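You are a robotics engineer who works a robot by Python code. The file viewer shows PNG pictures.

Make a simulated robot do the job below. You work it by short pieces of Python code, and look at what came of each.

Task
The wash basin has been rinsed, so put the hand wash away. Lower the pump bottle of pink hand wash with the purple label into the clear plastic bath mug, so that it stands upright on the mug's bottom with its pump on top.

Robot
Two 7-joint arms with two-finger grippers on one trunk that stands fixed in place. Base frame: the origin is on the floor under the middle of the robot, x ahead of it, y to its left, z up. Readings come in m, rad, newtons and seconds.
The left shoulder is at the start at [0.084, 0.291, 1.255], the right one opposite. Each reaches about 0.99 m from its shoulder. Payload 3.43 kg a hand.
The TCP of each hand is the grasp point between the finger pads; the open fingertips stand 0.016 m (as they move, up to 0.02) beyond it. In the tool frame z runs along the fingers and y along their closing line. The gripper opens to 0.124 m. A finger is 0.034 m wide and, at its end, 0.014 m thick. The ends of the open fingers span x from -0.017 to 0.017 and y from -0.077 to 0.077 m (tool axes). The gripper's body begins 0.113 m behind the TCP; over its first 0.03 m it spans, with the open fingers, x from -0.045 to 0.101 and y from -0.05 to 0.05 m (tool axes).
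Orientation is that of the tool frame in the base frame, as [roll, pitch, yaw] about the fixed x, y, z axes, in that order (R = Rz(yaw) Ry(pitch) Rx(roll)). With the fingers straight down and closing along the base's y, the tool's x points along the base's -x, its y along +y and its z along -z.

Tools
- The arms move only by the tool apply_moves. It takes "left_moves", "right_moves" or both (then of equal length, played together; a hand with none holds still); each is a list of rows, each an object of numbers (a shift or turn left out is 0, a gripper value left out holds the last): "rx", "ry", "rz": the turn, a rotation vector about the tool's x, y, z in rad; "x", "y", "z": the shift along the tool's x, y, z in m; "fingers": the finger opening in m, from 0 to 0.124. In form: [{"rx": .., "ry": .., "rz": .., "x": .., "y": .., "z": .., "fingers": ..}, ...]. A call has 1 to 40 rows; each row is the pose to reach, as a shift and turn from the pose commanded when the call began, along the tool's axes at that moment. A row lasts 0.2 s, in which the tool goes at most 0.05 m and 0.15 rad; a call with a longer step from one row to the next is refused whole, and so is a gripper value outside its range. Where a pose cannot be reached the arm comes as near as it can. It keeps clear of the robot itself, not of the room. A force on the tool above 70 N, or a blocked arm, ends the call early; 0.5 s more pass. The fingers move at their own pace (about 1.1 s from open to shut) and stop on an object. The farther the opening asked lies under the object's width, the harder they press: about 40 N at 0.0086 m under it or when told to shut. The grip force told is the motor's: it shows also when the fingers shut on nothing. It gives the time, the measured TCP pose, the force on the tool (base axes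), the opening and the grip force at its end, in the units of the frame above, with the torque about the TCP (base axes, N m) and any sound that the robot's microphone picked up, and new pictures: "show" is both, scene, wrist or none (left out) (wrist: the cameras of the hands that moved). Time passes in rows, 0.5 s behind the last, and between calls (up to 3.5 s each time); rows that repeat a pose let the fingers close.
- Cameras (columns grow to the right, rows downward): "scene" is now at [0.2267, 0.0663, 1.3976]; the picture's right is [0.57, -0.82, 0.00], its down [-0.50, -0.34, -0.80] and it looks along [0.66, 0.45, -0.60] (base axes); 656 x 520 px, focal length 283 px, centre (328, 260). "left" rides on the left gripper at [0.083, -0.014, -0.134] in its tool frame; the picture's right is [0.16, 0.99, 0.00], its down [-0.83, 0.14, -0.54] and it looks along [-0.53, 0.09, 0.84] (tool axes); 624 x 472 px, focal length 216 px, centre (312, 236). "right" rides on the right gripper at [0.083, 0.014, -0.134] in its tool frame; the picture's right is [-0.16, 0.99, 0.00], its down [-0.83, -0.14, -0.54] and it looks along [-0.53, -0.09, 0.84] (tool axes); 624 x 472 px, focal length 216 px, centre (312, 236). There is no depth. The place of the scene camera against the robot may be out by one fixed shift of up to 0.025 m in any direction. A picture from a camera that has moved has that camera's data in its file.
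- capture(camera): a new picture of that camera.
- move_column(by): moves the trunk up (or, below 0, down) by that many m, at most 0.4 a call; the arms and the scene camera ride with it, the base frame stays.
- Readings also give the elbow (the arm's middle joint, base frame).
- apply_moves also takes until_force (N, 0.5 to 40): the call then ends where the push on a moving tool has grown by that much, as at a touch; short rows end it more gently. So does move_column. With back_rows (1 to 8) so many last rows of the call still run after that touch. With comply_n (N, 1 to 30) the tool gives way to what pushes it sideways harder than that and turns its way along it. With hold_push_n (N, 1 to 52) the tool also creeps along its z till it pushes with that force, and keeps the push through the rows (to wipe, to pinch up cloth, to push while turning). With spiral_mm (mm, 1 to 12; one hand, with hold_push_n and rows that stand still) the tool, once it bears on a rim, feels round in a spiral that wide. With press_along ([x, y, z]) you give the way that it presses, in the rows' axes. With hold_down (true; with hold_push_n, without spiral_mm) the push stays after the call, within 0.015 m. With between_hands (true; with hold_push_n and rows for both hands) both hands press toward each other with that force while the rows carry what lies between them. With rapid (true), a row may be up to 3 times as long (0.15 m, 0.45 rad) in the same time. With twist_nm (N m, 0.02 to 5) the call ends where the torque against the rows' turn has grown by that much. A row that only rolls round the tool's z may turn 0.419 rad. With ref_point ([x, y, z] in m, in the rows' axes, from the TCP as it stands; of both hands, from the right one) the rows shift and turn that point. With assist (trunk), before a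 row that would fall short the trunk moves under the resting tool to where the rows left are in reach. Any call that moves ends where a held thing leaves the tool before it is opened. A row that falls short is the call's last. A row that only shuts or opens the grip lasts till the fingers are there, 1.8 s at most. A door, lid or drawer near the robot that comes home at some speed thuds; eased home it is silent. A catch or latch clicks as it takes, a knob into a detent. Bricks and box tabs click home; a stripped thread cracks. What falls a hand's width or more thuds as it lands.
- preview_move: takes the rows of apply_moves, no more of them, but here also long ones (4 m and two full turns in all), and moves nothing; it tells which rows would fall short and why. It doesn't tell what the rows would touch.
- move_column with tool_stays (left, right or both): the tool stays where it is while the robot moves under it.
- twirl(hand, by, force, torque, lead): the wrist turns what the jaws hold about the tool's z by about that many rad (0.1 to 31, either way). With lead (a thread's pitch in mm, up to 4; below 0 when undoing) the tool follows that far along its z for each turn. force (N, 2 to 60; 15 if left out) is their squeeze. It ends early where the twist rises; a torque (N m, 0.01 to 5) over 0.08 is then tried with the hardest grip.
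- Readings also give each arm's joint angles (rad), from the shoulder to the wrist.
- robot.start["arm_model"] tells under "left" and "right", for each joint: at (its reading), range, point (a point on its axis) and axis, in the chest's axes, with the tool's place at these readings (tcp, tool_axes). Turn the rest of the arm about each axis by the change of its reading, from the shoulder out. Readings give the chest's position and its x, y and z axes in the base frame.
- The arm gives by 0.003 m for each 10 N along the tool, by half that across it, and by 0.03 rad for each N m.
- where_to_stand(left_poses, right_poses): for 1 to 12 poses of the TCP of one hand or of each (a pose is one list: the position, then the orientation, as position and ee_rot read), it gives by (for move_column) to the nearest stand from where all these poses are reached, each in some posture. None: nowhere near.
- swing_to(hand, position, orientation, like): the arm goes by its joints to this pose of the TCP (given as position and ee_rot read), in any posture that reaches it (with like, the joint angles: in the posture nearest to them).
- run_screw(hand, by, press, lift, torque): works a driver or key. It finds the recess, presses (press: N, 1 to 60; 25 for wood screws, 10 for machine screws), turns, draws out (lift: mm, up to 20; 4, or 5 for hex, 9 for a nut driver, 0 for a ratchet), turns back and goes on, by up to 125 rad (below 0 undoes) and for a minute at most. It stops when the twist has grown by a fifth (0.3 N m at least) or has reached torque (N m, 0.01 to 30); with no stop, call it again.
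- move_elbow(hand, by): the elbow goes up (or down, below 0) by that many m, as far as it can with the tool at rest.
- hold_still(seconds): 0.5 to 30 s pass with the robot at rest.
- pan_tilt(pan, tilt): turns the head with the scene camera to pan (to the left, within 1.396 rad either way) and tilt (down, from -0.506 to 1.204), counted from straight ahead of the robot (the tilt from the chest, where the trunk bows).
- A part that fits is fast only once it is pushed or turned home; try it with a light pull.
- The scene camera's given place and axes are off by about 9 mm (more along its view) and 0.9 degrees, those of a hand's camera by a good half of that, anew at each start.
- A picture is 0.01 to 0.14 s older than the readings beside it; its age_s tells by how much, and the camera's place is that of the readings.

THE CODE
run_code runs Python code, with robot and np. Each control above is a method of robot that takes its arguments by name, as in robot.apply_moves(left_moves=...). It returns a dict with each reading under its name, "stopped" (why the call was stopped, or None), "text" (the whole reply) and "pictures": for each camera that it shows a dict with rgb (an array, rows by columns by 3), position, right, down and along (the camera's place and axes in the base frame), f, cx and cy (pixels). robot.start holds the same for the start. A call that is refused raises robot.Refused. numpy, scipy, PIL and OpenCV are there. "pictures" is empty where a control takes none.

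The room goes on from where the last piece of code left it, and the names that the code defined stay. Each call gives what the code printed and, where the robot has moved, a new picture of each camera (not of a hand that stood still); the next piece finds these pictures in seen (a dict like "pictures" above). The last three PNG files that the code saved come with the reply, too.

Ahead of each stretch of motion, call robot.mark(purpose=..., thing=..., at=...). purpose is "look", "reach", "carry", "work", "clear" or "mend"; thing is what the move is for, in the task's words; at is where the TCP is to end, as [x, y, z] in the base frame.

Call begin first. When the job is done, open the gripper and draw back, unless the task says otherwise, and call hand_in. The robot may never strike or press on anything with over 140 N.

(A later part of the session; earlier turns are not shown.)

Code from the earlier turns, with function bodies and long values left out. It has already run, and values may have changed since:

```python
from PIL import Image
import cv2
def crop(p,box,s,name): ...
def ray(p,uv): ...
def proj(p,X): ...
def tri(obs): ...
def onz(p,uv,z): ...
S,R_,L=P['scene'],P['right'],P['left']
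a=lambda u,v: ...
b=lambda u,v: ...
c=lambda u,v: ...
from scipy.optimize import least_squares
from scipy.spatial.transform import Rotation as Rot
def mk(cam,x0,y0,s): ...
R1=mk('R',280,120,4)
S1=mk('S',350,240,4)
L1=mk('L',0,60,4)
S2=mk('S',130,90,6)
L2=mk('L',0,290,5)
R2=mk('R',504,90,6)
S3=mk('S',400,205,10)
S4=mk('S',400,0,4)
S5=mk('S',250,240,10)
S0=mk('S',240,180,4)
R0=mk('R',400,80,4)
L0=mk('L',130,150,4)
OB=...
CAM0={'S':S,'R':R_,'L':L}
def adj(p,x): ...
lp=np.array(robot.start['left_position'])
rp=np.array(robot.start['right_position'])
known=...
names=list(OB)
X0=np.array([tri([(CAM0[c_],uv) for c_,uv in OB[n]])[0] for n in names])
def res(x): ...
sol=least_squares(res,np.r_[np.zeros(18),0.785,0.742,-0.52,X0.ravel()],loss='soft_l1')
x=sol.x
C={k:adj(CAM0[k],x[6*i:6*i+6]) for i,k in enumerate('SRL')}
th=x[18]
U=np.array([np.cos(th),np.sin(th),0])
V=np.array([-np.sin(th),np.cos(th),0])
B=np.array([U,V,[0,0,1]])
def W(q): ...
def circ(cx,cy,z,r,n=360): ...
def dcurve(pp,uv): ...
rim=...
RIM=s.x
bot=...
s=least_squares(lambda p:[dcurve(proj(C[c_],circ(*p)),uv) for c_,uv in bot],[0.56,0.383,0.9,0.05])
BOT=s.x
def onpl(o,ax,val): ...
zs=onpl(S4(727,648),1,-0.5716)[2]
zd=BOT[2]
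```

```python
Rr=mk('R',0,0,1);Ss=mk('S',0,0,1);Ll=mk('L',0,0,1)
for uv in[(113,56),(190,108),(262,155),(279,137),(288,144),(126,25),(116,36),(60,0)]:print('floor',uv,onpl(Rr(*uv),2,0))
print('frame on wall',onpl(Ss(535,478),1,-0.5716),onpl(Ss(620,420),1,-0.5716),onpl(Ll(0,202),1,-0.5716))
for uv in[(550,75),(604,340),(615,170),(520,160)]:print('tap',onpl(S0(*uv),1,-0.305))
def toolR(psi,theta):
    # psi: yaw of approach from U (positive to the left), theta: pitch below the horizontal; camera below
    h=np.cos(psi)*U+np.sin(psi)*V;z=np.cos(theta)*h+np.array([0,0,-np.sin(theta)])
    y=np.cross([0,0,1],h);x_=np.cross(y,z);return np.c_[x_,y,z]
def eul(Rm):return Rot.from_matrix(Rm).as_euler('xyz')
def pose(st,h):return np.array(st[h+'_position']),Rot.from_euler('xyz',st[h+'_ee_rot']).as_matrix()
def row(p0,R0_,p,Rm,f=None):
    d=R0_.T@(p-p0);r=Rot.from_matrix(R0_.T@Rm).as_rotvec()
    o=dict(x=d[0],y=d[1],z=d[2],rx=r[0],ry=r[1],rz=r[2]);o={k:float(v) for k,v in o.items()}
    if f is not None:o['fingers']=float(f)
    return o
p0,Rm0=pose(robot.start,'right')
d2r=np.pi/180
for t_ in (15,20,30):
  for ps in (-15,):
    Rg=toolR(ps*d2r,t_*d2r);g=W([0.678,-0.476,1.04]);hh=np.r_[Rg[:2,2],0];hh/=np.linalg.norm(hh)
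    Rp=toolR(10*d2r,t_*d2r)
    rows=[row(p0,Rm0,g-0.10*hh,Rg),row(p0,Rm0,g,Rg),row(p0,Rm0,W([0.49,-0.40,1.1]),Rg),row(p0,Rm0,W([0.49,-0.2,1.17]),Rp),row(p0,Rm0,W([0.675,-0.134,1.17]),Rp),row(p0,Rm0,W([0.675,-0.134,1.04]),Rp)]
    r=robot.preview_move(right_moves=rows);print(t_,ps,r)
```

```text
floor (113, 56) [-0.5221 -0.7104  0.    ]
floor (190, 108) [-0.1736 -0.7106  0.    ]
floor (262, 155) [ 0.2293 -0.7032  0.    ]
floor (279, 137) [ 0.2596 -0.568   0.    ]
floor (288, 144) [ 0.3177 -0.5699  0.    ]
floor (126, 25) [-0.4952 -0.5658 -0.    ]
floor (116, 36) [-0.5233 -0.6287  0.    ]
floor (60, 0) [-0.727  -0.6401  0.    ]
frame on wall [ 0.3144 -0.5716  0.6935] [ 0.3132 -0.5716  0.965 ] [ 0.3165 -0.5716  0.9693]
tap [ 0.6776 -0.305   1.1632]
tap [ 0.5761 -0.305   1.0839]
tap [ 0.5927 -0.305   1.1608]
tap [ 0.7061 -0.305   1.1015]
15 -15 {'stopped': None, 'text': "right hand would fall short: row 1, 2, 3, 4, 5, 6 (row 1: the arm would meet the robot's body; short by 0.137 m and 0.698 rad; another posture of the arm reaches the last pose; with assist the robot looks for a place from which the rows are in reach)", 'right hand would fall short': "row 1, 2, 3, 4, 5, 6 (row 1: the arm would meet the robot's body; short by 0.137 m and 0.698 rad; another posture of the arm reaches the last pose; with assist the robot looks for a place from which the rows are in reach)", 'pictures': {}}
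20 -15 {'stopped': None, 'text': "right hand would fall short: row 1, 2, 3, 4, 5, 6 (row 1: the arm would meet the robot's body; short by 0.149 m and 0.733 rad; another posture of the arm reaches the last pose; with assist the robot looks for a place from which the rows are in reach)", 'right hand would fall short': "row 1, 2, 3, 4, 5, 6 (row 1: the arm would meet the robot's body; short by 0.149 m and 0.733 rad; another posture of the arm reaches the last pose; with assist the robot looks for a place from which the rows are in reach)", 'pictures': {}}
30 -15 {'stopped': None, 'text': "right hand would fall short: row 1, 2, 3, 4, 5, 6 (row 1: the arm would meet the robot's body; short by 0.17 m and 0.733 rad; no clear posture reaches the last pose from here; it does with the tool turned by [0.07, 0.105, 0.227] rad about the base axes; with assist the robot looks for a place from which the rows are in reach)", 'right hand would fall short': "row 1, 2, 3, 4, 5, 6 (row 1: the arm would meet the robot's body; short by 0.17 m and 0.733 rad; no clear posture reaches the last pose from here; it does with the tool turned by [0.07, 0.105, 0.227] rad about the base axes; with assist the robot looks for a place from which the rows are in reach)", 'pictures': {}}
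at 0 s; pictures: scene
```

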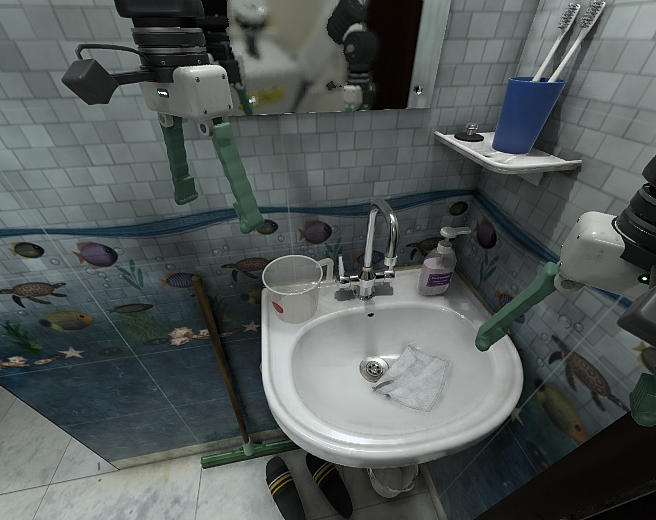

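```python
AM=robot.start['arm_model']
def chest(st): return np.array(st['chest position']),np.array(st['chest axes']).T
CH=chest(robot.start)
def fk(h,q,ch=None):
    cp,cR=ch if ch is not None else CH
    m=AM[h];Rm=np.eye(3);t=np.zeros(3);pts=[];axs=[]
    for i in range(7):
        p=np.array(m['point'][i]);ax=np.array(m['axis'][i]);ax=ax/np.linalg.norm(ax)
        pts.append(Rm@p+t);axs.append(Rm@ax)
        Ri=cv2.Rodrigues(ax*(q[i]-m['at'][i]))[0]
        t=t+Rm@(p-Ri@p);Rm=Rm@Ri
    tcp=Rm@np.array(m['tcp'])+t;TR=Rm@np.array(m['tool_axes']).T
    return cp+cR@tcp,cR@TR,cp+np.array(pts)@cR.T,np.array(axs)@cR.T
q0={h:np.array(robot.start[h+'_joint angles']) for h in('left','right')}
for h in q0:
    f=fk(h,q0[h]);print(h,f[0],'\n',f[2]@B.T)
def ik(h,p,Rm,qi,ch=None,w=0.003):
    rg=np.array(AM[h]['range'])
    def r(q):
        f=fk(h,q,ch);return np.r_[f[0]-p,0.3*cv2.Rodrigues(f[1]@Rm.T)[0].ravel(),w*(q-qi)]
    s=least_squares(r,np.clip(qi,rg[:,0]+1e-3,rg[:,1]-1e-3),bounds=(rg[:,0],rg[:,1]),max_nfev=60)
    return s.x,np.linalg.norm(s.fun[:6])
rng=np.random.default_rng(0)
def family(h,p,Rm,n=40,ch=None):
    rg=np.array(AM[h]['range']);out=[]
    for k in range(n):
        q,e=ik(h,p,Rm,q0[h] if k==0 else rng.uniform(rg[:,0],rg[:,1]),ch,0.001)
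        if e<0.002: out.append(q)
    out.sort(key=lambda q:np.linalg.norm(q-q0[h]));return out
g=W([0.678,-0.476,1.04])
for h in('right','left'):
    print(h)
    for q in family(h,g,toolR(-15*d2r,20*d2r)): print(np.round(q,2),'elbow uvz',np.round(B@fk(h,q)[2][3],2))
```

```text
left [0.4431 0.3917 1.2212] 
 [[ 0.2119  0.0934  1.2555]
 [ 0.265   0.1464  1.2555]
 [ 0.3364  0.1857  1.3372]
 [ 0.5123  0.2475  1.5342]
 [ 0.5328 -0.0283  1.5216]
 [ 0.5902 -0.0366  1.4662]
 [ 0.5903 -0.0368  1.4112]]
right [ 0.5113 -0.0396  1.1327] 
 [[-0.0939 -0.2119  1.2555]
 [-0.1469 -0.2648  1.2555]
 [-0.0974 -0.3231  1.3418]
 [ 0.0471 -0.4497  1.5334]
 [ 0.289  -0.3564  1.4363]
 [ 0.3325 -0.3898  1.3777]
 [ 0.3326 -0.3898  1.3227]]
right
[ 1.19 -0.4  -0.36  1.26  0.04 -0.8  -0.09] elbow uvz [ 0.14 -0.32  1.  ]
[ 1.19 -0.4  -0.36  1.26  0.04 -0.8  -0.09] elbow uvz [ 0.14 -0.32  1.  ]
[ 1.3  -0.21 -0.62  1.26 -0.05 -0.8   0.33] elbow uvz [ 0.12 -0.39  1.01]
[ 1.33 -0.17 -0.69  1.26 -0.07 -0.79  0.44] elbow uvz [ 0.12 -0.41  1.01]
[ 1.34 -0.17 -0.7   1.26 -0.07 -0.79  0.45] elbow uvz [ 0.12 -0.41  1.01]
[ 1.34 -0.16 -0.7   1.26 -0.07 -0.79  0.45] elbow uvz [ 0.12 -0.41  1.01]
[ 1.44 -0.07 -0.89  1.26 -0.12 -0.78  0.73] elbow uvz [ 0.11 -0.45  1.04]
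[ 1.48 -0.04 -0.95  1.26 -0.14 -0.77  0.81] elbow uvz [ 0.11 -0.46  1.05]
[ 1.49 -0.03 -0.96  1.26 -0.14 -0.77  0.83] elbow uvz [ 0.11 -0.47  1.05]
[ 1.59  0.02 -1.11  1.26 -0.17 -0.75  1.04] elbow uvz [ 0.11 -0.49  1.08]
[ 1.8   0.07 -1.44  1.26 -0.21 -0.7   1.45] elbow uvz [ 0.12 -0.52  1.15]
[ 1.82  0.07 -1.47  1.26 -0.21 -0.69  1.48] elbow uvz [ 0.12 -0.53  1.15]
[ 1.84  0.07 -1.5   1.26 -0.21 -0.69  1.52] elbow uvz [ 0.12 -0.53  1.16]
[ 1.94  0.07 -1.65  1.26 -0.21 -0.66  1.69] elbow uvz [ 0.13 -0.53  1.19]
[ 2.1   0.03 -1.91  1.26 -0.2  -0.62  1.98] elbow uvz [ 0.14 -0.52  1.25]
left
[ 1.74  0.17 -1.24  1.34 -0.69 -1.68  2.13] elbow uvz [ 0.55 -0.09  1.13]
[ 1.74  0.17 -1.26  1.35 -0.63 -1.68  2.08] elbow uvz [ 0.55 -0.08  1.13]
[ 1.74  0.19 -1.3   1.37 -0.45 -1.68  1.94] elbow uvz [ 0.55 -0.08  1.13]
[ 1.74  0.19 -1.3   1.37 -0.45 -1.68  1.93] elbow uvz [ 0.55 -0.08  1.13]
[ 1.74  0.2  -1.32  1.38 -0.37 -1.68  1.88] elbow uvz [ 0.55 -0.08  1.13]
[ 1.74  0.21 -1.39  1.39 -0.11 -1.68  1.67] elbow uvz [ 0.56 -0.07  1.13]
[ 1.75  0.21 -1.42  1.39  0.02 -1.68  1.58] elbow uvz [ 0.56 -0.07  1.13]
[ 1.76  0.21 -1.47  1.39  0.2  -1.68  1.44] elbow uvz [ 0.56 -0.08  1.13]
[ 1.76  0.21 -1.49  1.39  0.27 -1.68  1.39] elbow uvz [ 0.55 -0.08  1.13]
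[ 1.76  0.2  -1.51  1.38  0.36 -1.68  1.32] elbow uvz [ 0.55 -0.08  1.13]
[ 1.76  0.2  -1.51  1.38  0.38 -1.68  1.3 ] elbow uvz [ 0.55 -0.08  1.13]
[ 1.77  0.18 -1.58  1.34  0.67 -1.68  1.07] elbow uvz [ 0.55 -0.09  1.13]
[ 1.77  0.13 -1.64  1.28  0.98 -1.68  0.81] elbow uvz [ 0.54 -0.1   1.13]
[ 1.29 -0.4  -0.47  1.17  1.34 -0.55 -0.44] elbow uvz [ 0.33 -0.15  1.02]
[ 1.29 -0.4  -0.47  1.17  1.34 -0.55 -0.44] elbow uvz [ 0.33 -0.15  1.02]
[ 1.29 -0.4  -0.47  1.17  1.34 -0.55 -0.44] elbow uvz [ 0.33 -0.15  1.02]
[ 1.29 -0.4  -0.47  1.17  1.34 -0.55 -0.44] elbow uvz [ 0.33 -0.15  1.02]
[ 1.29 -0.4  -0.47  1.17  1.34 -0.55 -0.44] elbow uvz [ 0.33 -0.15  1.02]
[ 1.29 -0.4  -0.47  1.17  1.34 -0.55 -0.44] elbow uvz [ 0.33 -0.15  1.02]
[ 2.41 -0.32 -2.55  1.2  -1.26 -0.42 -2.58] elbow uvz [ 0.42 -0.2   1.34]
[ 2.42 -0.32 -2.56  1.2  -1.25 -0.42 -2.57] elbow uvz [ 0.41 -0.2   1.34]
at 0 s; pictures: none, as the robot has not moved
```

```python
def Rz_(a):return Rot.from_rotvec([0,0,a]).as_matrix()
def toolT(psi,theta,roll=180):return toolR(psi*d2r,theta*d2r)@Rz_(roll*d2r)
def ease(n,a=0.25):
    t=np.linspace(0,1,401);v=np.minimum(1,np.minimum(t,1-t)/a);s=np.cumsum(v);s=(s-s[0])/(s[-1]-s[0])
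    return np.interp(np.arange(1,n+1)/n,t,s)
r0=Rot.from_matrix(toolT(-15,90,0).T@Rm0).as_rotvec();print(r0/d2r)
PSI,TH=-15,12
Rg=toolT(PSI,TH);hh=np.r_[Rg[:2,2],0];hh/=np.linalg.norm(hh)
pre=g-0.11*hh+[0,0,0.002]
N=28
path=[(p0+(pre-p0)*s,toolT(PSI,90+(TH-90)*s,r0[2]/d2r+(180-r0[2]/d2r)*s),0.124+(0.08-0.124)*s) for s in ease(N)]
rows=[row(p0,Rm0,*w) for w in path]
pl0,Rl0=pose(robot.start,'left');plT=pl0+W([-0.03,0.13,0.0])
lrows=[row(pl0,Rl0,pl0+(plT-pl0)*s,Rl0) for s in ease(N)]
print(robot.preview_move(right_moves=rows,left_moves=lrows)['text'])
Rp=toolT(10,TH)
rest=[(g,Rg),(W([0.50,-0.43,1.07]),Rg),(W([0.49,-0.3,1.12]),toolT(0,TH)),(W([0.53,-0.17,1.17]),Rp),(W([0.675,-0.134,1.17]),Rp),(W([0.675,-0.134,1.04]),Rp),(W([0.55,-0.155,1.05]),Rp)]
print(robot.preview_move(right_moves=rows+[row(p0,Rm0,*w) for w in rest])['text'])
q=q0['right']
for i,w in enumerate(path+rest):
    q,e=ik('right',w[0],w[1],q);f=fk('right',q)
    if i%3==0 or i>=N:print(i,np.round(q,2),round(e,4),'elbow',np.round(B@f[2][3],2),'j5',np.round(B@f[2][4],2),'wrist',np.round(B@f[2][5],2))
Lq=dict(C['L']);Lq['position']=Lq['position']+plT-pl0;print(proj(Lq,RIM[:3]),proj(Lq,g))
im=(255*(R_['rgb']/255.)**0.4).astype(np.uint8);Image.fromarray(im).resize((1248,944)).save('a.png')
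```

```text
[ 0.0228  0.0061 30.0384]
every row is in reach
every row is in reach
0 [ 2.94  0.05 -2.11  1.74 -0.93  0.75 -3.  ] 0.0 elbow [ 0.05 -0.45  1.53] j5 [ 0.29 -0.36  1.44] wrist [ 0.33 -0.39  1.38]
3 [ 2.92  0.07 -2.09  1.77 -0.93  0.65 -2.84] 0.0 elbow [ 0.05 -0.46  1.53] j5 [ 0.29 -0.36  1.43] wrist [ 0.33 -0.39  1.37]
6 [ 2.87  0.11 -2.04  1.82 -0.92  0.44 -2.52] 0.0 elbow [ 0.04 -0.48  1.51] j5 [ 0.28 -0.36  1.42] wrist [ 0.32 -0.38  1.36]
9 [ 2.8   0.15 -2.01  1.88 -0.9   0.16 -2.12] 0.0 elbow [ 0.05 -0.5   1.49] j5 [ 0.27 -0.37  1.39] wrist [ 0.31 -0.38  1.33]
12 [ 2.71  0.17 -2.    1.92 -0.87 -0.12 -1.75] 0.0 elbow [ 0.06 -0.52  1.46] j5 [ 0.27 -0.37  1.36] wrist [ 0.3  -0.38  1.29]
15 [ 2.59  0.18 -1.99  1.93 -0.81 -0.42 -1.43] 0.0 elbow [ 0.07 -0.54  1.43] j5 [ 0.27 -0.38  1.32] wrist [ 0.3  -0.38  1.25]
18 [ 2.44  0.2  -1.99  1.91 -0.68 -0.7  -1.23] 0.0 elbow [ 0.08 -0.56  1.37] j5 [ 0.28 -0.4   1.27] wrist [ 0.31 -0.38  1.2 ]
21 [ 2.29  0.22 -2.03  1.85 -0.31 -0.91 -1.21] 0.0 elbow [ 0.08 -0.57  1.31] j5 [ 0.28 -0.42  1.2 ] wrist [ 0.32 -0.38  1.14]
24 [ 2.22  0.2  -2.13  1.77  0.07 -0.96 -1.24] 0.0 elbow [ 0.09 -0.57  1.28] j5 [ 0.28 -0.43  1.14] wrist [ 0.34 -0.38  1.11]
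27 [ 2.19  0.18 -2.16  1.73  0.2  -0.97 -1.25] 0.0 elbow [ 0.09 -0.57  1.27] j5 [ 0.29 -0.44  1.12] wrist [ 0.34 -0.39  1.09]
28 [ 2.11  0.01 -2.08  1.27  0.07 -0.7  -1.18] 0.0 elbow [ 0.14 -0.52  1.24] j5 [ 0.38 -0.45  1.12] wrist [ 0.45 -0.41  1.09]
29 [ 2.29  0.27 -2.22  2.02  0.28 -1.12 -1.29] 0.0001 elbow [ 0.06 -0.58  1.31] j5 [ 0.22 -0.43  1.15] wrist [ 0.27 -0.37  1.12]
30 [ 2.37  0.2  -2.1   2.15  0.14 -1.06 -1.23] 0.0 elbow [ 0.08 -0.56  1.34] j5 [ 0.22 -0.37  1.2 ] wrist [ 0.25 -0.3   1.17]
31 [ 2.4  -0.02 -1.84  2.03 -0.25 -0.96 -0.96] 0.0001 elbow [ 0.14 -0.5   1.36] j5 [ 0.27 -0.27  1.27] wrist [ 0.29 -0.21  1.22]
32 [ 2.34 -0.29 -1.85  1.46 -0.2  -0.67 -1.03] 0.0 elbow [ 0.2  -0.41  1.33] j5 [ 0.39 -0.23  1.26] wrist [ 0.44 -0.18  1.22]
33 [ 2.17 -0.38 -2.13  1.36  0.1  -0.72 -1.12] 0.0 elbow [ 0.22 -0.39  1.26] j5 [ 0.39 -0.23  1.13] wrist [ 0.44 -0.18  1.09]
34 [ 2.3  -0.21 -2.21  1.87  0.29 -1.01 -1.2 ] 0.0 elbow [ 0.19 -0.45  1.31] j5 [ 0.29 -0.27  1.13] wrist [ 0.31 -0.2   1.1 ]
[256.6699 268.6772] [153.4206 339.7708]
at 0 s; pictures: scene, a.png
```

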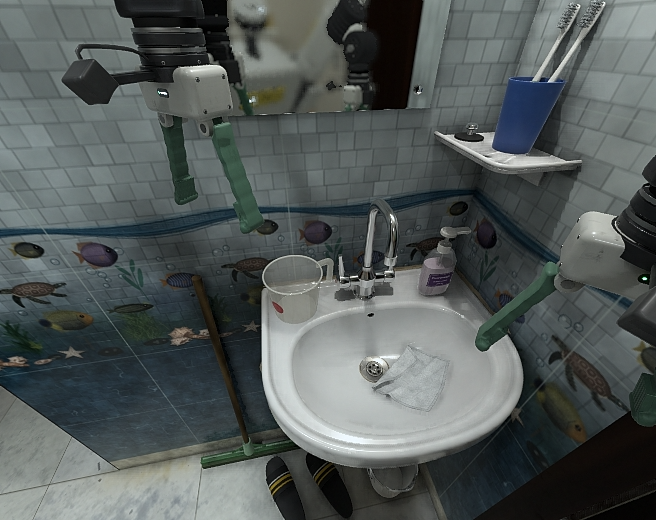

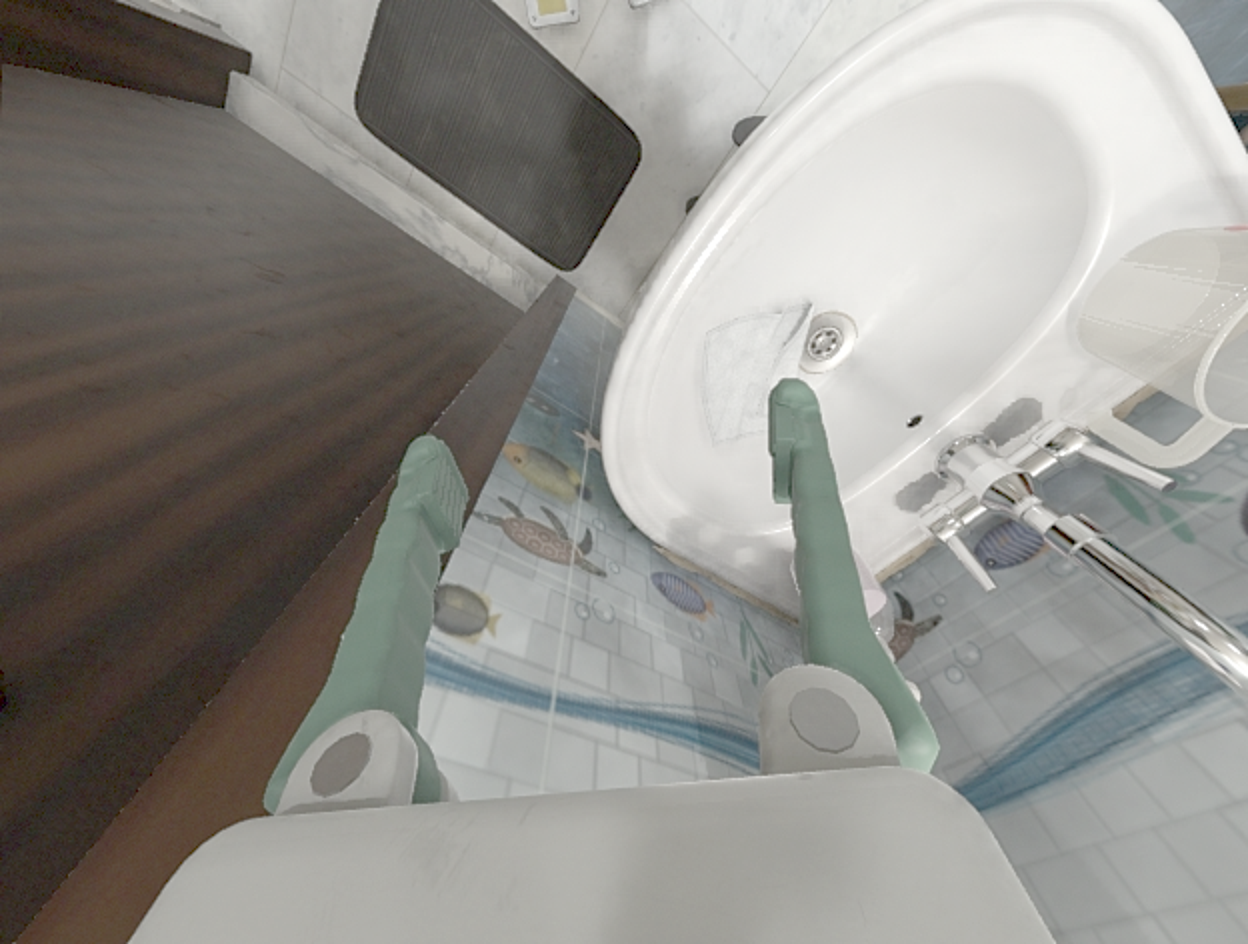

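```python
PSI,TH=-20,12
r0=Rot.from_matrix(toolT(PSI,90,0).T@Rm0).as_rotvec()
Rg=toolT(PSI,TH);hh=np.r_[Rg[:2,2],0];hh/=np.linalg.norm(hh)
pre=g-0.095*hh+[0,0,0.0]
path=[(p0+(pre-p0)*s,toolT(PSI,90+(TH-90)*s,r0[2]/d2r+(180-r0[2]/d2r)*s),0.124+(0.08-0.124)*s) for s in ease(N)]
rows=[row(p0,Rm0,*w) for w in path]
pv=robot.preview_move(right_moves=rows,left_moves=lrows)['text'];print(pv)
if pv.startswith('every row'):
    robot.mark(purpose='reach',thing='pump bottle of pink hand wash',at=[float(v) for v in pre])
    st=robot.apply_moves(right_moves=rows,left_moves=lrows)
    print(st['text']);cmd=(pre,Rg)
    print(pre,fk('right',st['right_joint angles'],chest(st))[2]@B.T)
```

```text
every row is in reach
time: 6.2
left_position: [0.3306, 0.4612, 1.2217]
left_ee_rot: [3.142, -0.002, 3.141]
left_force: [0.3, -1.6, -0.5]
left_torque: [-0.03, 0.0, 0.02]
left_grip_width: 0.124
left_gripper_force: 0.1
left_joint angles: [0.773, 2.377, 0.19, 2.257, -1.316, 0.883, 2.356]
left_elbow: [0.0478, 0.5522, 1.5362]
right_position: [0.7308, 0.1038, 1.0406]
right_ee_rot: [3.139, -1.363, 0.442]
right_force: [-0.2, 0.2, 0.4]
right_torque: [0.01, 0.0, 0.0]
right_grip_width: 0.0787
right_gripper_force: 0.1
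right_joint angles: [2.176, 0.108, -2.11, 1.672, 0.045, -1.056, -1.124]
right_elbow: [0.4696, -0.3028, 1.2701]
left joints allow a turn about the tool's z of: [5.236, -0.524]
right joints allow a turn about the tool's z of: [4.189, -0.698]
trunk travel left (down, up): [-0.412, 0.179]
chest position: [0.0678, 0.0001, 1.2645]
chest axes: [[0.8642, 0.0, -0.5031], [0.0, 1.0, 0.0], [0.5031, 0.0, 0.8642]]
head pan, tilt: [0.6, 0.644]
[0.7298 0.1036 1.04  ] [[-0.0928 -0.2128  1.2544]
 [-0.1459 -0.2657  1.2544]
 [-0.0739 -0.3554  1.2634]
 [ 0.1164 -0.5486  1.2681]
 [ 0.3121 -0.4111  1.1286]
 [ 0.3639 -0.3628  1.0909]
 [ 0.4144 -0.3812  1.0794]]
at 6 s; pictures: scene, right, left
```

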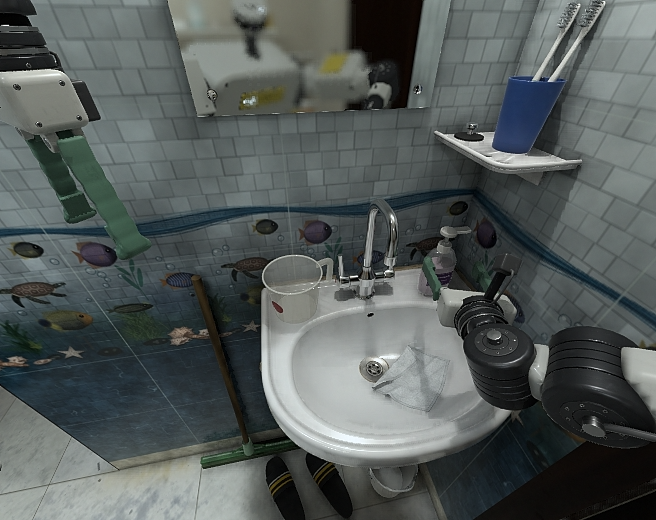

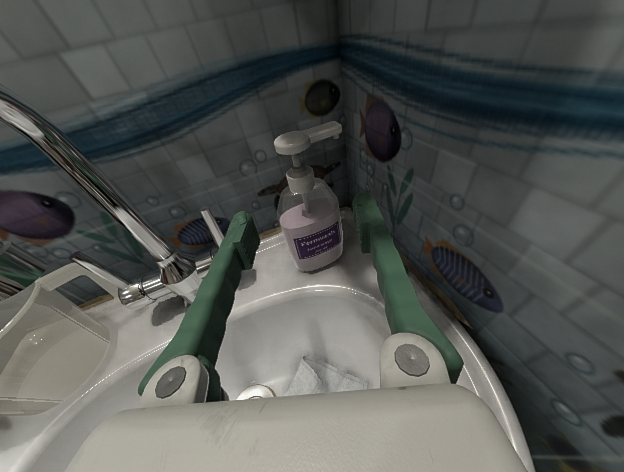

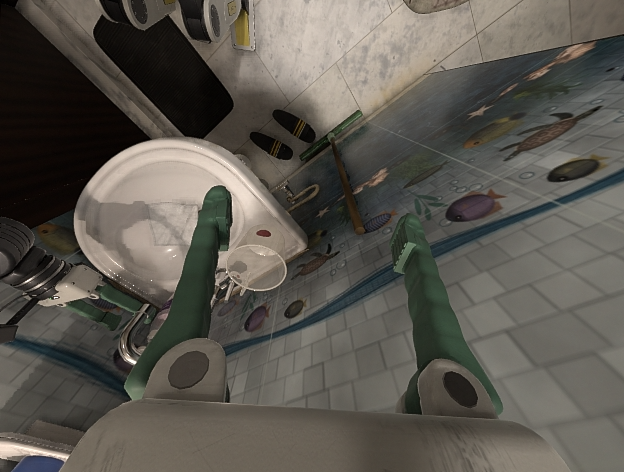

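```python
P1=dict(seen);st1=st
print({k:v for k,v in P1['right'].items() if k!='rgb'})
crop(P1['right'],(255,110,365,220),9,'a.png')
crop(P1['right'],(190,120,450,320),5,'b.png')
crop(P1['right'],(400,170,624,440),4,'c.png')
```

```text
{'position': array([0.6331, 0.0412, 1.1494]), 'right': array([ 0.3896, -0.9067, -0.1618]), 'down': array([-0.6926, -0.1726, -0.7004]), 'along': array([ 0.6071,  0.3849, -0.6952]), 'f': 216.3, 'cx': 312.0, 'cy': 236.0, 'age_s': 0.045}
at 6 s; pictures: a.png, b.png, c.png
```

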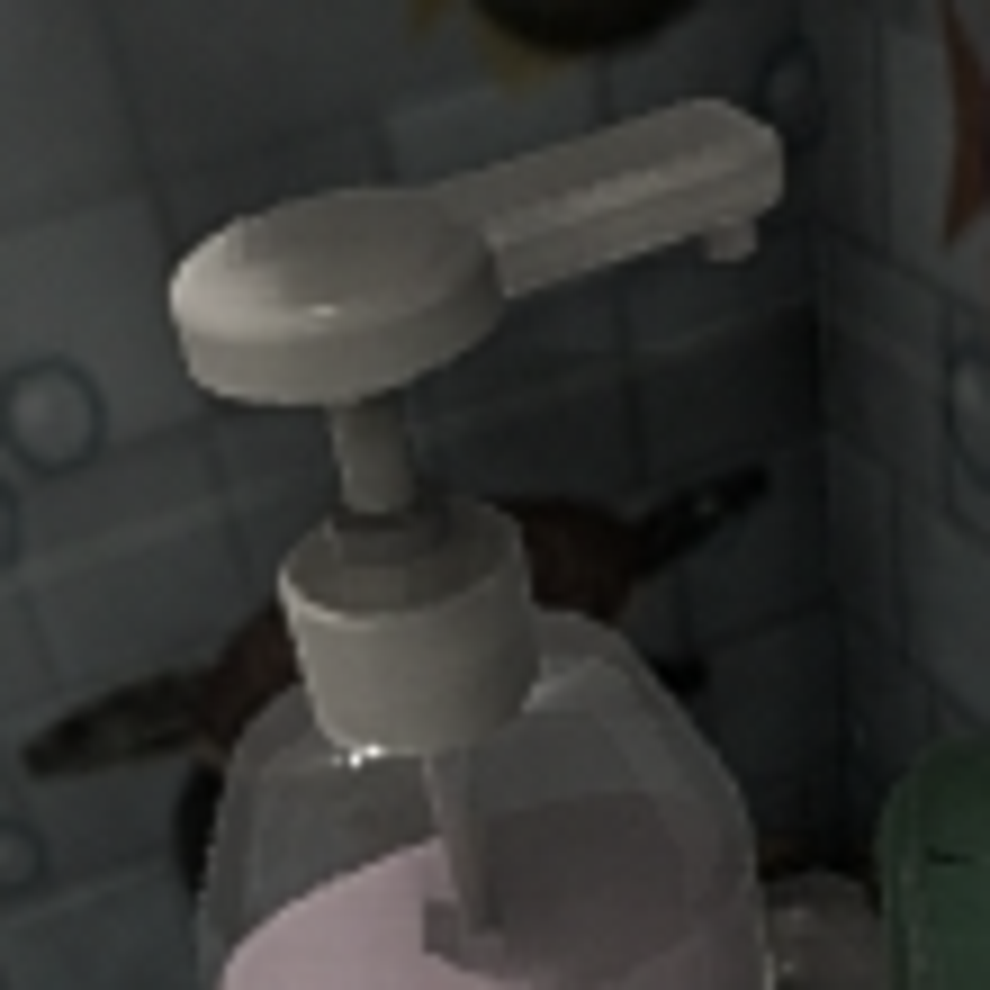

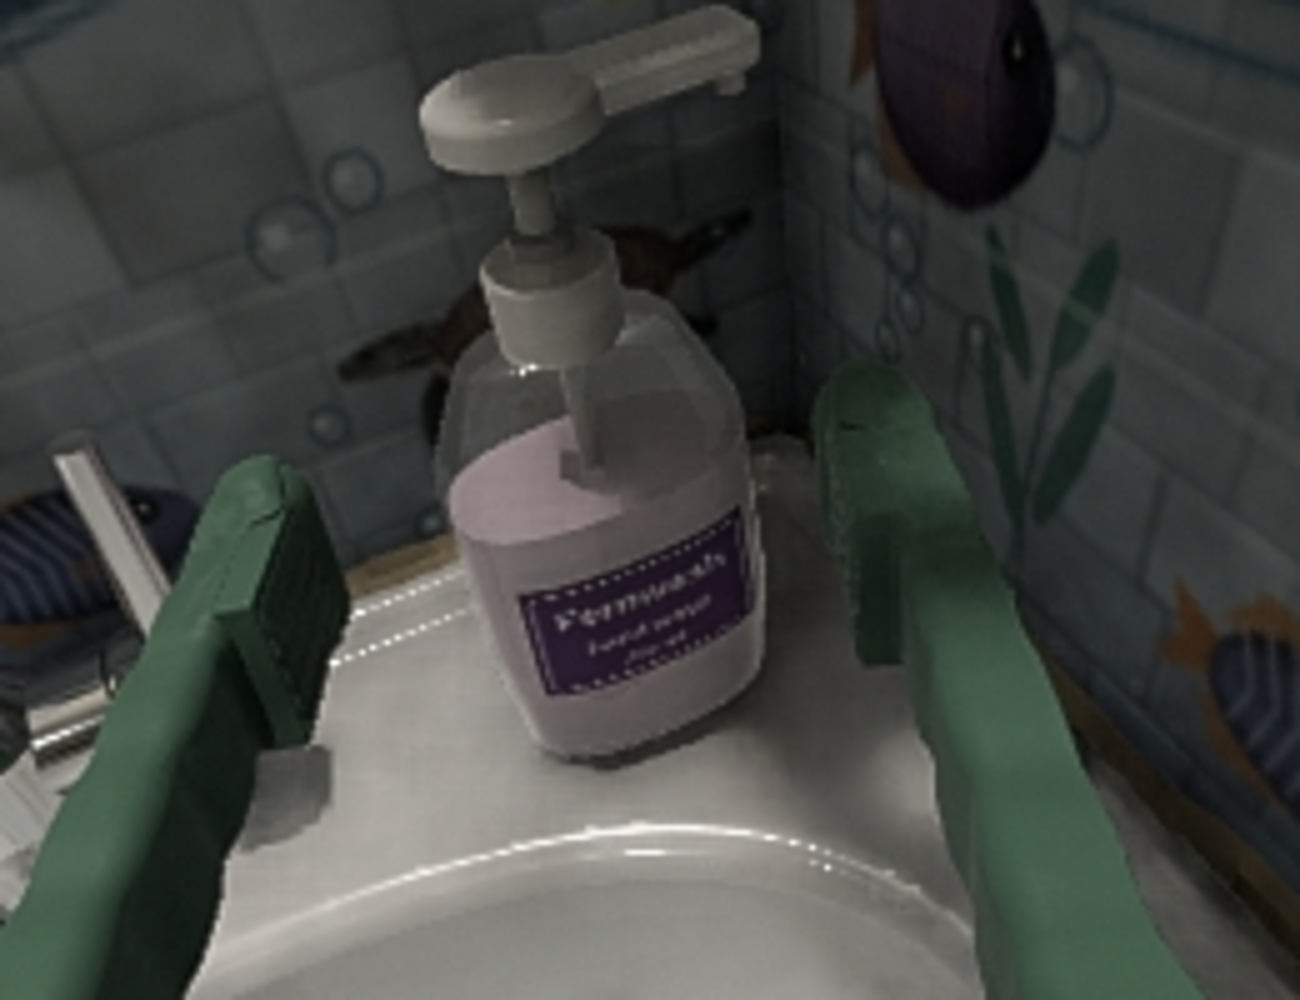

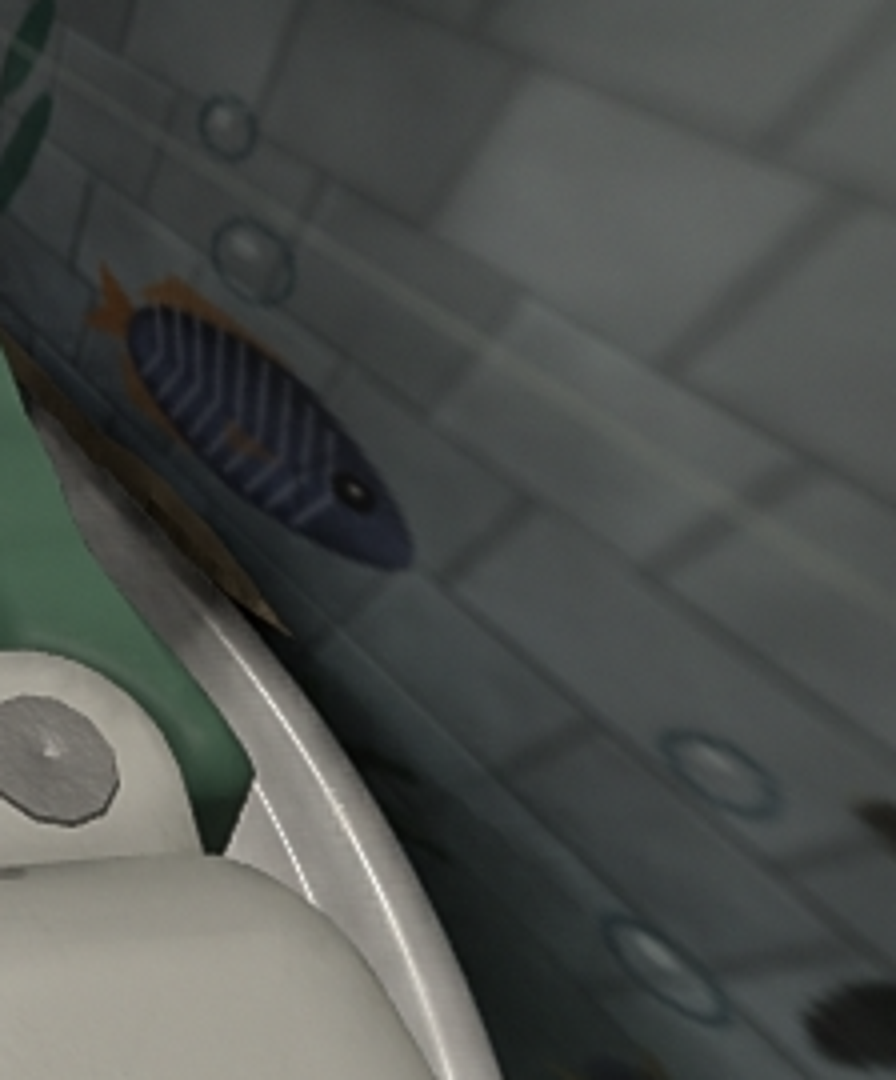

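```python
Q1=mk('R1',255,110,9);Q2=mk('R1',190,120,5);Q3=mk('R1',400,170,4)
CAM0['R1']=P1['right']
OB2={k:list(v) for k,v in OB.items()}
for k,o in {'bw5':Q2(354,180),'bw6':Q2(292,240),'bw3':Q2(340,372),'leverR':Q2(72,443),'rw6':Q3(227,127),'rw5':Q3(254,262),'rw1':Q3(720,773),'rw2':Q3(665,970)}.items():OB2[k].append(o)
OB2['lab1']=[Q2(520,595),S3(300,690)];OB2['lab2']=[Q2(741,505),S3(530,670)]
OB2['rw8']=[Q3(354,491),L1(428,822)]
OB2['rw9']=[Q2(1017,48),L2(678,207)]
OB2['bw8']=[Q2(143,508),R1(861,646)]
def adjc(p,x):
    M=np.c_[p['right'],p['down'],p['along']]
    return adj(p,np.r_[M@x[:3],M@x[3:6]])
def bundle(OB):
    names=list(OB);keys=list(CAM0);nk=len(keys)
    X0=np.array([tri([(CAM0[c_],uv) for c_,uv in OB[n]])[0] for n in names])
    def cams(x):return {k:adjc(CAM0[k],x[6*'SRL'.index(k[0]):][:6]+x[21+6*i:][:6]) for i,k in enumerate(keys)}
    def res(x):
        C=cams(x)
        r=list(x[:3]/0.014)+list(x[3:6]/0.01)+list(x[6:9]/0.003)+list(x[9:12]/0.006)+list(x[12:15]/0.003)+list(x[15:18]/0.006)
        r+=list((x[21:21+6*nk].reshape(-1,6)/np.array([.0005]*3+[.0015]*3)).ravel())
        th,d1,d2=x[18:21];X=x[21+6*nk:].reshape(-1,3)
        for n,Xi in zip(names,X):
            for c_,uv in OB[n]: r+=list((proj(C[c_],Xi)-uv)/0.5)
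            if n.startswith('bw'): r.append((Xi[0]*np.cos(th)+Xi[1]*np.sin(th)-d1)/0.001)
            if n.startswith('rw'): r.append((-Xi[0]*np.sin(th)+Xi[1]*np.cos(th)-d2)/0.001)
        for Xk,(cm,uv) in known: r+=list((proj(C[cm],Xk)-uv)/2)
        return np.array(r)
    s=least_squares(res,np.r_[np.zeros(18),0.785,0.753,-0.57,np.zeros(6*nk),X0.ravel()],loss='soft_l1')
    x=s.x;C=cams(x);print(x[:18].reshape(3,6),x[18:21],s.cost)
    XX=dict(zip(names,x[21+6*nk:].reshape(-1,3)))
    for n in names:
        e=[np.round(proj(C[c_],XX[n])-uv,1) for c_,uv in OB[n]]
        if np.abs(e).max()>0.8:print(n,e)
    return x,C,XX
x,C,XX=bundle(OB2)
ct=[Q1(281,578),Q1(320,609),Q1(380,614),Q1(450,597),Q1(505,565),Q1(520,530),Q1(480,503),Q1(310,538),S3(384,385),S3(430,412),S3(490,421),S3(519,398)]
cb=[Q1(322,725),Q1(360,748),Q1(420,751),Q1(490,730),Q1(530,692),S3(373,450),S3(400,478),S3(450,488),S3(495,474)]
hb=[Q1(192,380),Q1(240,402),Q1(300,406),Q1(400,386),Q1(470,347),Q1(498,315),S3(420,298),S3(460,322),S3(510,331),S3(555,324)]
ht=[Q1(171,295),Q1(200,330),Q1(270,342),Q1(360,333),Q1(450,298),Q1(490,255)]
def rb(p):
    r=[]
    for pts,z,rr in((ct,p[2],p[4]),(cb,p[3],p[4]),(hb,p[5],p[6]),(ht,p[7],p[6])):
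        r+=[dcurve(proj(C[c_],circ(p[0],p[1],z,rr)),uv) for c_,uv in pts]
    return r
s=least_squares(rb,[g[0],g[1],1.038,1.02,0.0145,1.061,0.0175,1.069]);print(s.x,B@s.x[:3],np.round(s.fun,1));BT=s.x
print('g',g)
print('outlet',onpl(Q1(731,255),0,(B@BT[:3])[0]-0.005),'tip',onpl(Q1(765,140),0,(B@BT[:3])[0]-0.006),B@XX['nozzle'],B@XX['lab1'],B@XX['lab2'])
for uv in[(560,612),(610,625),(680,710),(740,790),(765,900),(300,688),(250,725),(215,820),(198,930)]:print('shoulder',onpl(Q1(*uv),0,(B@BT[:3])[0])-np.r_[(B@BT[:3])[:2],0])
s=least_squares(lambda p:[dcurve(proj(C[c_],circ(*p)),uv) for c_,uv in rim],RIM);print('rim',s.x);RIM=s.x
s=least_squares(lambda p:[dcurve(proj(C[c_],circ(*p)),uv) for c_,uv in bot],BOT);print('bot',s.x);BOT=s.x
p1,Rm1=pose(st1,'right')
def tooly(o,xv,p1=p1,Rm1=Rm1):
    p,d=ray(C[o[0]],o[1]);p=Rm1.T@(p-p1);d=Rm1.T@d;return p+d*(xv-p[0])/d[0]
for o in(Q2(247,612),Q2(862,518)):print('pad top rear',tooly(o,0.013))
for o in(Q2(305,742),Q2(865,665)):print('pad low rear',tooly(o,-0.013))
for o in(Q2(292,505),Q2(830,425)):print('pad top front',tooly(o,0.013))
for o in(('R1',np.array([170.5,381.5])),Q3(50,762)):print('pin',tooly(o,0.022))
```

```text
[[ 0.0087 -0.0064  0.0065 -0.0203 -0.002   0.0002]
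 [ 0.0053  0.0019 -0.0016 -0.0018  0.0037  0.0053]
 [-0.0031  0.002   0.0034 -0.0018  0.0001  0.0054]] [ 0.7906  0.7498 -0.5688] 20.492611437888357
rw5 [array([-0.4, -0.2]), array([0.1, 1.2]), array([-0.2,  0. ]), array([-0.2, -0.4])]
leverR [array([0.7, 1.2]), array([-0.1, -0.8]), array([0.2, 0.2])]
lab2 [array([0.1, 0.2]), array([-0.1, -0.9])]
[0.8067 0.1421 1.0431 1.0256 0.0134 1.0688 0.0167 1.0749] [ 0.6703 -0.4708  1.0431] [0.  0.4 0.3 0.2 0.3 0.6 0.3 0.5 0.6 0.3 0.  0.1 0.  0.  0.  0.1 0.3 0.1
 0.2 0.  0.2 0.3 0.2 0.3 0.3 0.3 0.5 0.5 0.2 0.1 0.2 0.3 0.4 0.1 0.4 0.4
 0.2]
g [0.8158 0.1439 1.04  ]
outlet [ 0.6653 -0.5124  1.0654] tip [ 0.6643 -0.5168  1.0761] [ 0.6647 -0.5183  1.0747] [ 0.6539 -0.443   0.9736] [ 0.6549 -0.5012  0.9723]
shoulder [ 0.     -0.0179  1.029 ]
shoulder [ 0.     -0.0239  1.025 ]
shoulder [ 0.     -0.0316  1.0098]
shoulder [ 0.     -0.0388  0.9944]
shoulder [ 0.     -0.0409  0.9746]
shoulder [0.     0.0148 1.0312]
shoulder [0.     0.0216 1.0289]
shoulder [0.     0.029  1.0184]
shoulder [0.     0.0353 1.0044]
rim [0.5696 0.3825 1.0088 0.0616]
bot [0.569  0.3821 0.9047 0.0471]
pad top rear [ 0.013  -0.0369 -0.0257]
pad top rear [ 0.013   0.0397 -0.0249]
pad low rear [-0.013  -0.0392 -0.0205]
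pad low rear [-0.013   0.0399 -0.0202]
pad top front [ 0.013  -0.0381  0.0023]
pad top front [0.013  0.0405 0.0012]
pin [ 0.022  -0.0296 -0.1086]
pin [ 0.022   0.0359 -0.1088]
at 6 s; pictures: none, as the robot has not moved
```

```python
def go(wps,n,a=0.3,**kw):
    """smooth path through waypoints (p,R,f) from the commanded pose"""
    global cmd,fcur,st
    from scipy.interpolate import PchipInterpolator
    pc,Rc=cmd
    Y=[np.r_[pc,0,0,0,fcur]]+[np.r_[p,Rot.from_matrix(Rc.T@Rm).as_rotvec(),f] for p,Rm,f in wps];Y=np.array(Y)
    d=np.r_[0,np.cumsum(np.linalg.norm(np.diff(Y[:,:3],axis=0),axis=1)+1e-6)];I=PchipInterpolator(d/d[-1],Y)
    pts=[(y[:3],Rc@Rot.from_rotvec(y[3:6]).as_matrix(),y[6]) for y in I(ease(n,a))]
    rows=[row(pc,Rc,*w) for w in pts]
    if np.ptp(Y[:,6])<1e-9:
        for r_ in rows:r_.pop('fingers')
    if kw.pop('dry',False):return pts,rows
    st=robot.apply_moves(right_moves=rows,**kw);cmd=(wps[-1][0],wps[-1][1]);fcur=wps[-1][2]
    print(st['stopped'],{k:v for k,v in st.items() if k.startswith('right') or 'sound' in k})
fcur=0.08
g=np.r_[BT[:2],1.045]+0.004*hh
robot.mark(purpose='reach',thing='pump bottle of pink hand wash',at=[float(v) for v in g])
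go([(g-0.042*hh,Rg,0.06)],5)
```

```text
None {'right_position': [0.774, 0.1267, 1.0455], 'right_ee_rot': [3.133, -1.36, 0.446], 'right_force': [-1.2, 0.4, -0.1], 'right_torque': [-0.02, 0.0, -0.04], 'right_grip_width': 0.0589, 'right_gripper_force': 0.0, 'right_joint angles': [2.143, 0.051, -2.056, 1.484, -0.01, -0.934, -1.121], 'right_elbow': [0.4739, -0.2811, 1.2551], "right joints allow a turn about the tool's z of": [3.84, -0.524]}
at 8 s; pictures: scene, right
```

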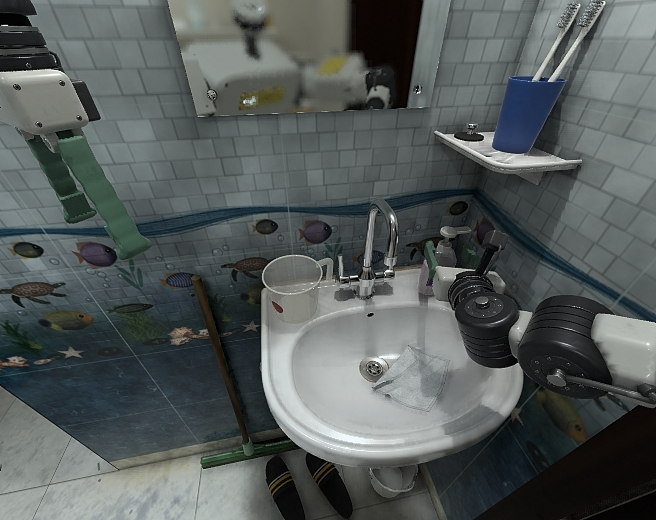

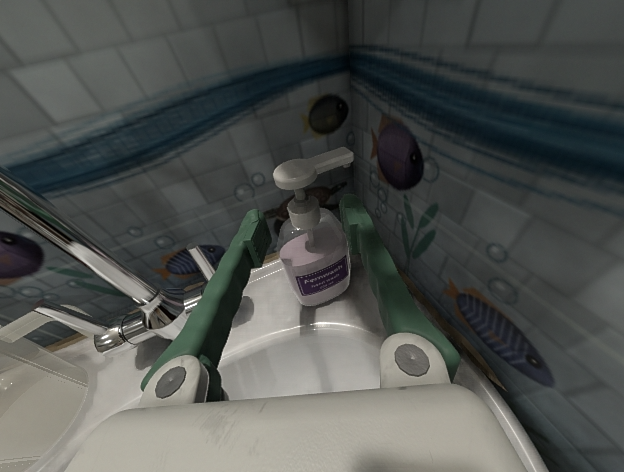

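```python
P2=dict(seen);st2=st
from PIL import ImageDraw
def over(p,cam,box,s,name,curves,gam=0.75):
    im=Image.fromarray((255*(p['rgb']/255.)**gam).astype(np.uint8)).crop(box);im=im.resize((im.width*s,im.height*s),Image.BICUBIC);d=ImageDraw.Draw(im)
    for cv in curves:
        for uv in (proj(cam,cv)-box[:2])*s:d.ellipse([uv[0]-1.5,uv[1]-1.5,uv[0]+1.5,uv[1]+1.5],fill=(255,0,0))
    im.save(name)
def bcur(o=np.zeros(3)):return [circ(BT[0],BT[1],z,r,30)+o for z,r in((BT[2],BT[4]),(BT[3],BT[4]),(BT[5],BT[6]))]
p2,Rm2=pose(st,'right')
def fing(p,Rm,w):return [np.array([p+Rm@np.array([xx,sg*w/2,zz]) for xx,zz in[(0.0115,-0.021),(-0.0115,-0.021),(0.017,0.011),(-0.017,0.011),(0.01,0.018),(-0.01,0.018),(0,0)]]) for sg in(1,-1)]
over(P2['right'],adjc(P2['right'],x[6:12]),(230,135,390,285),7,'a.png',bcur()+fing(p2,Rm2,0.0589))
over(P2['scene'],adjc(P2['scene'],x[:6]),(405,210,515,310),9,'b.png',bcur()+fing(p2,Rm2,0.0589))
```

```text
at 8 s; pictures: a.png, b.png
```

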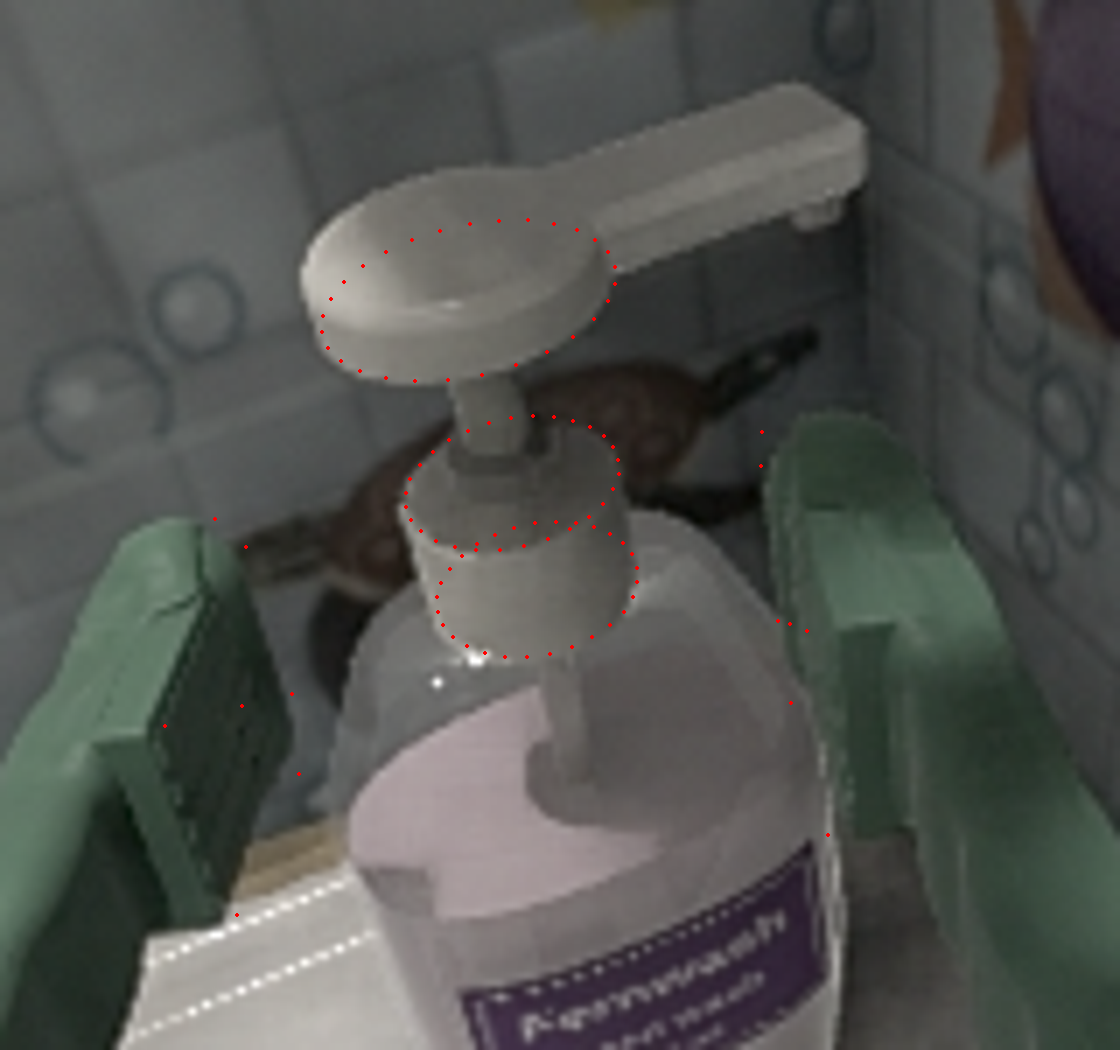

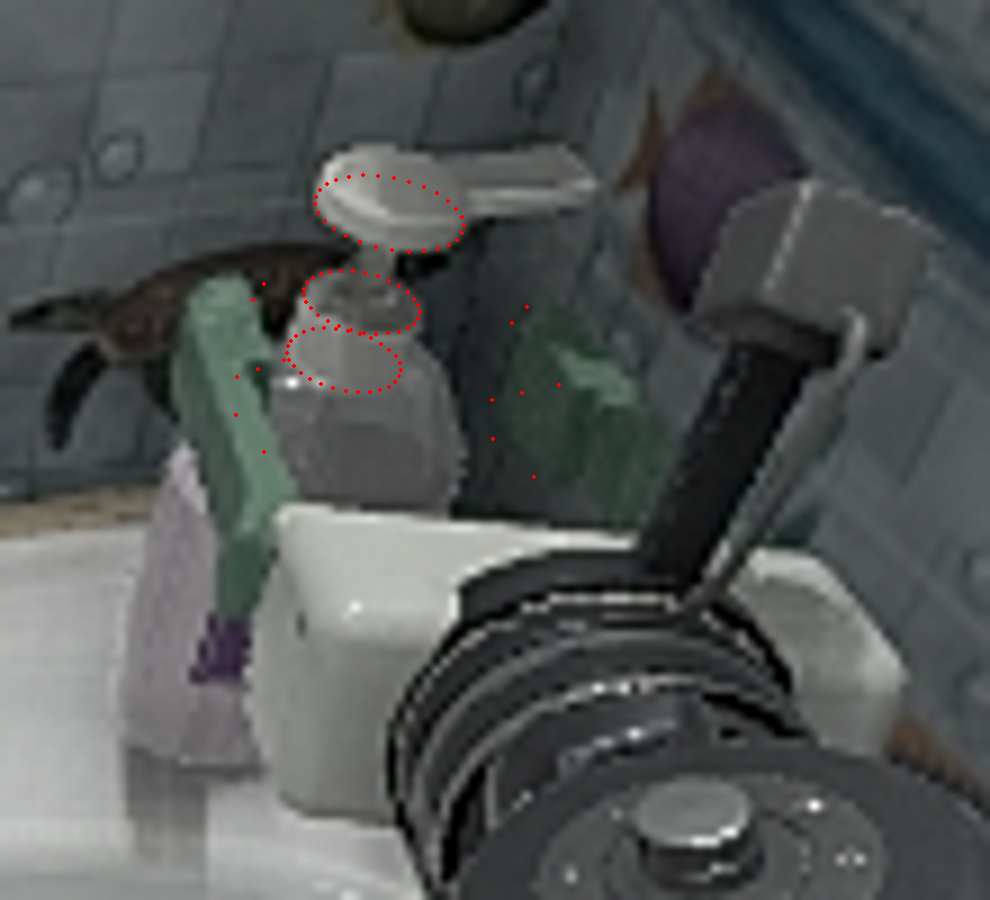

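```python
g=g-0.001*hh
go([(g,Rg,0.06)],5,until_force=6)
if st['stopped'] is None:
    st=robot.apply_moves(right_moves=[{'fingers':0.019}]);fcur=0.019
    print(st['text'])
```

```text
None {'right_position': [0.8112, 0.1432, 1.046], 'right_ee_rot': [3.131, -1.361, 0.448], 'right_force': [-0.2, 0.7, -0.5], 'right_torque': [-0.03, 0.01, 0.02], 'right_grip_width': 0.0589, 'right_gripper_force': 0.0, 'right_joint angles': [2.117, -0.019, -2.051, 1.295, -0.026, -0.819, -1.11], 'right_elbow': [0.4698, -0.2547, 1.252], "right joints allow a turn about the tool's z of": [3.665, -0.349]}
time: 10.8
left_position: [0.3306, 0.4612, 1.2217]
left_ee_rot: [3.142, -0.002, -3.14]
left_force: [0.6, 0.3, 0.5]
left_mean force: [-0.37, 0.1, -0.36]
left_torque: [-0.02, -0.02, 0.02]
left_grip_width: 0.124
left_gripper_force: 0.0
left_joint angles: [0.77, 2.374, 0.19, 2.26, -1.312, 0.878, 2.36]
left_elbow: [0.0489, 0.5519, 1.5364]
right_position: [0.8112, 0.1434, 1.046]
right_ee_rot: [3.13, -1.361, 0.451]
right_force: [-0.6, 0.5, 0.5]
right_mean force: [-0.07, 0.19, -0.25]
right_torque: [-0.03, 0.01, 0.01]
right_grip_width: 0.0199
right_gripper_force: 3.0
right_joint angles: [2.117, -0.019, -2.051, 1.293, -0.026, -0.817, -1.11]
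right_elbow: [0.4698, -0.2547, 1.252]
right joints allow a turn about the tool's z of: [3.665, -0.349]
trunk travel left (down, up): [-0.412, 0.179]
chest position: [0.0663, -0.0, 1.2667]
chest axes: [[0.8653, 0.0, -0.5012], [0.0, 1.0, 0.0], [0.5012, 0.0, 0.8653]]
head pan, tilt: [0.6, 0.644]
at 11 s; pictures: scene, right
```

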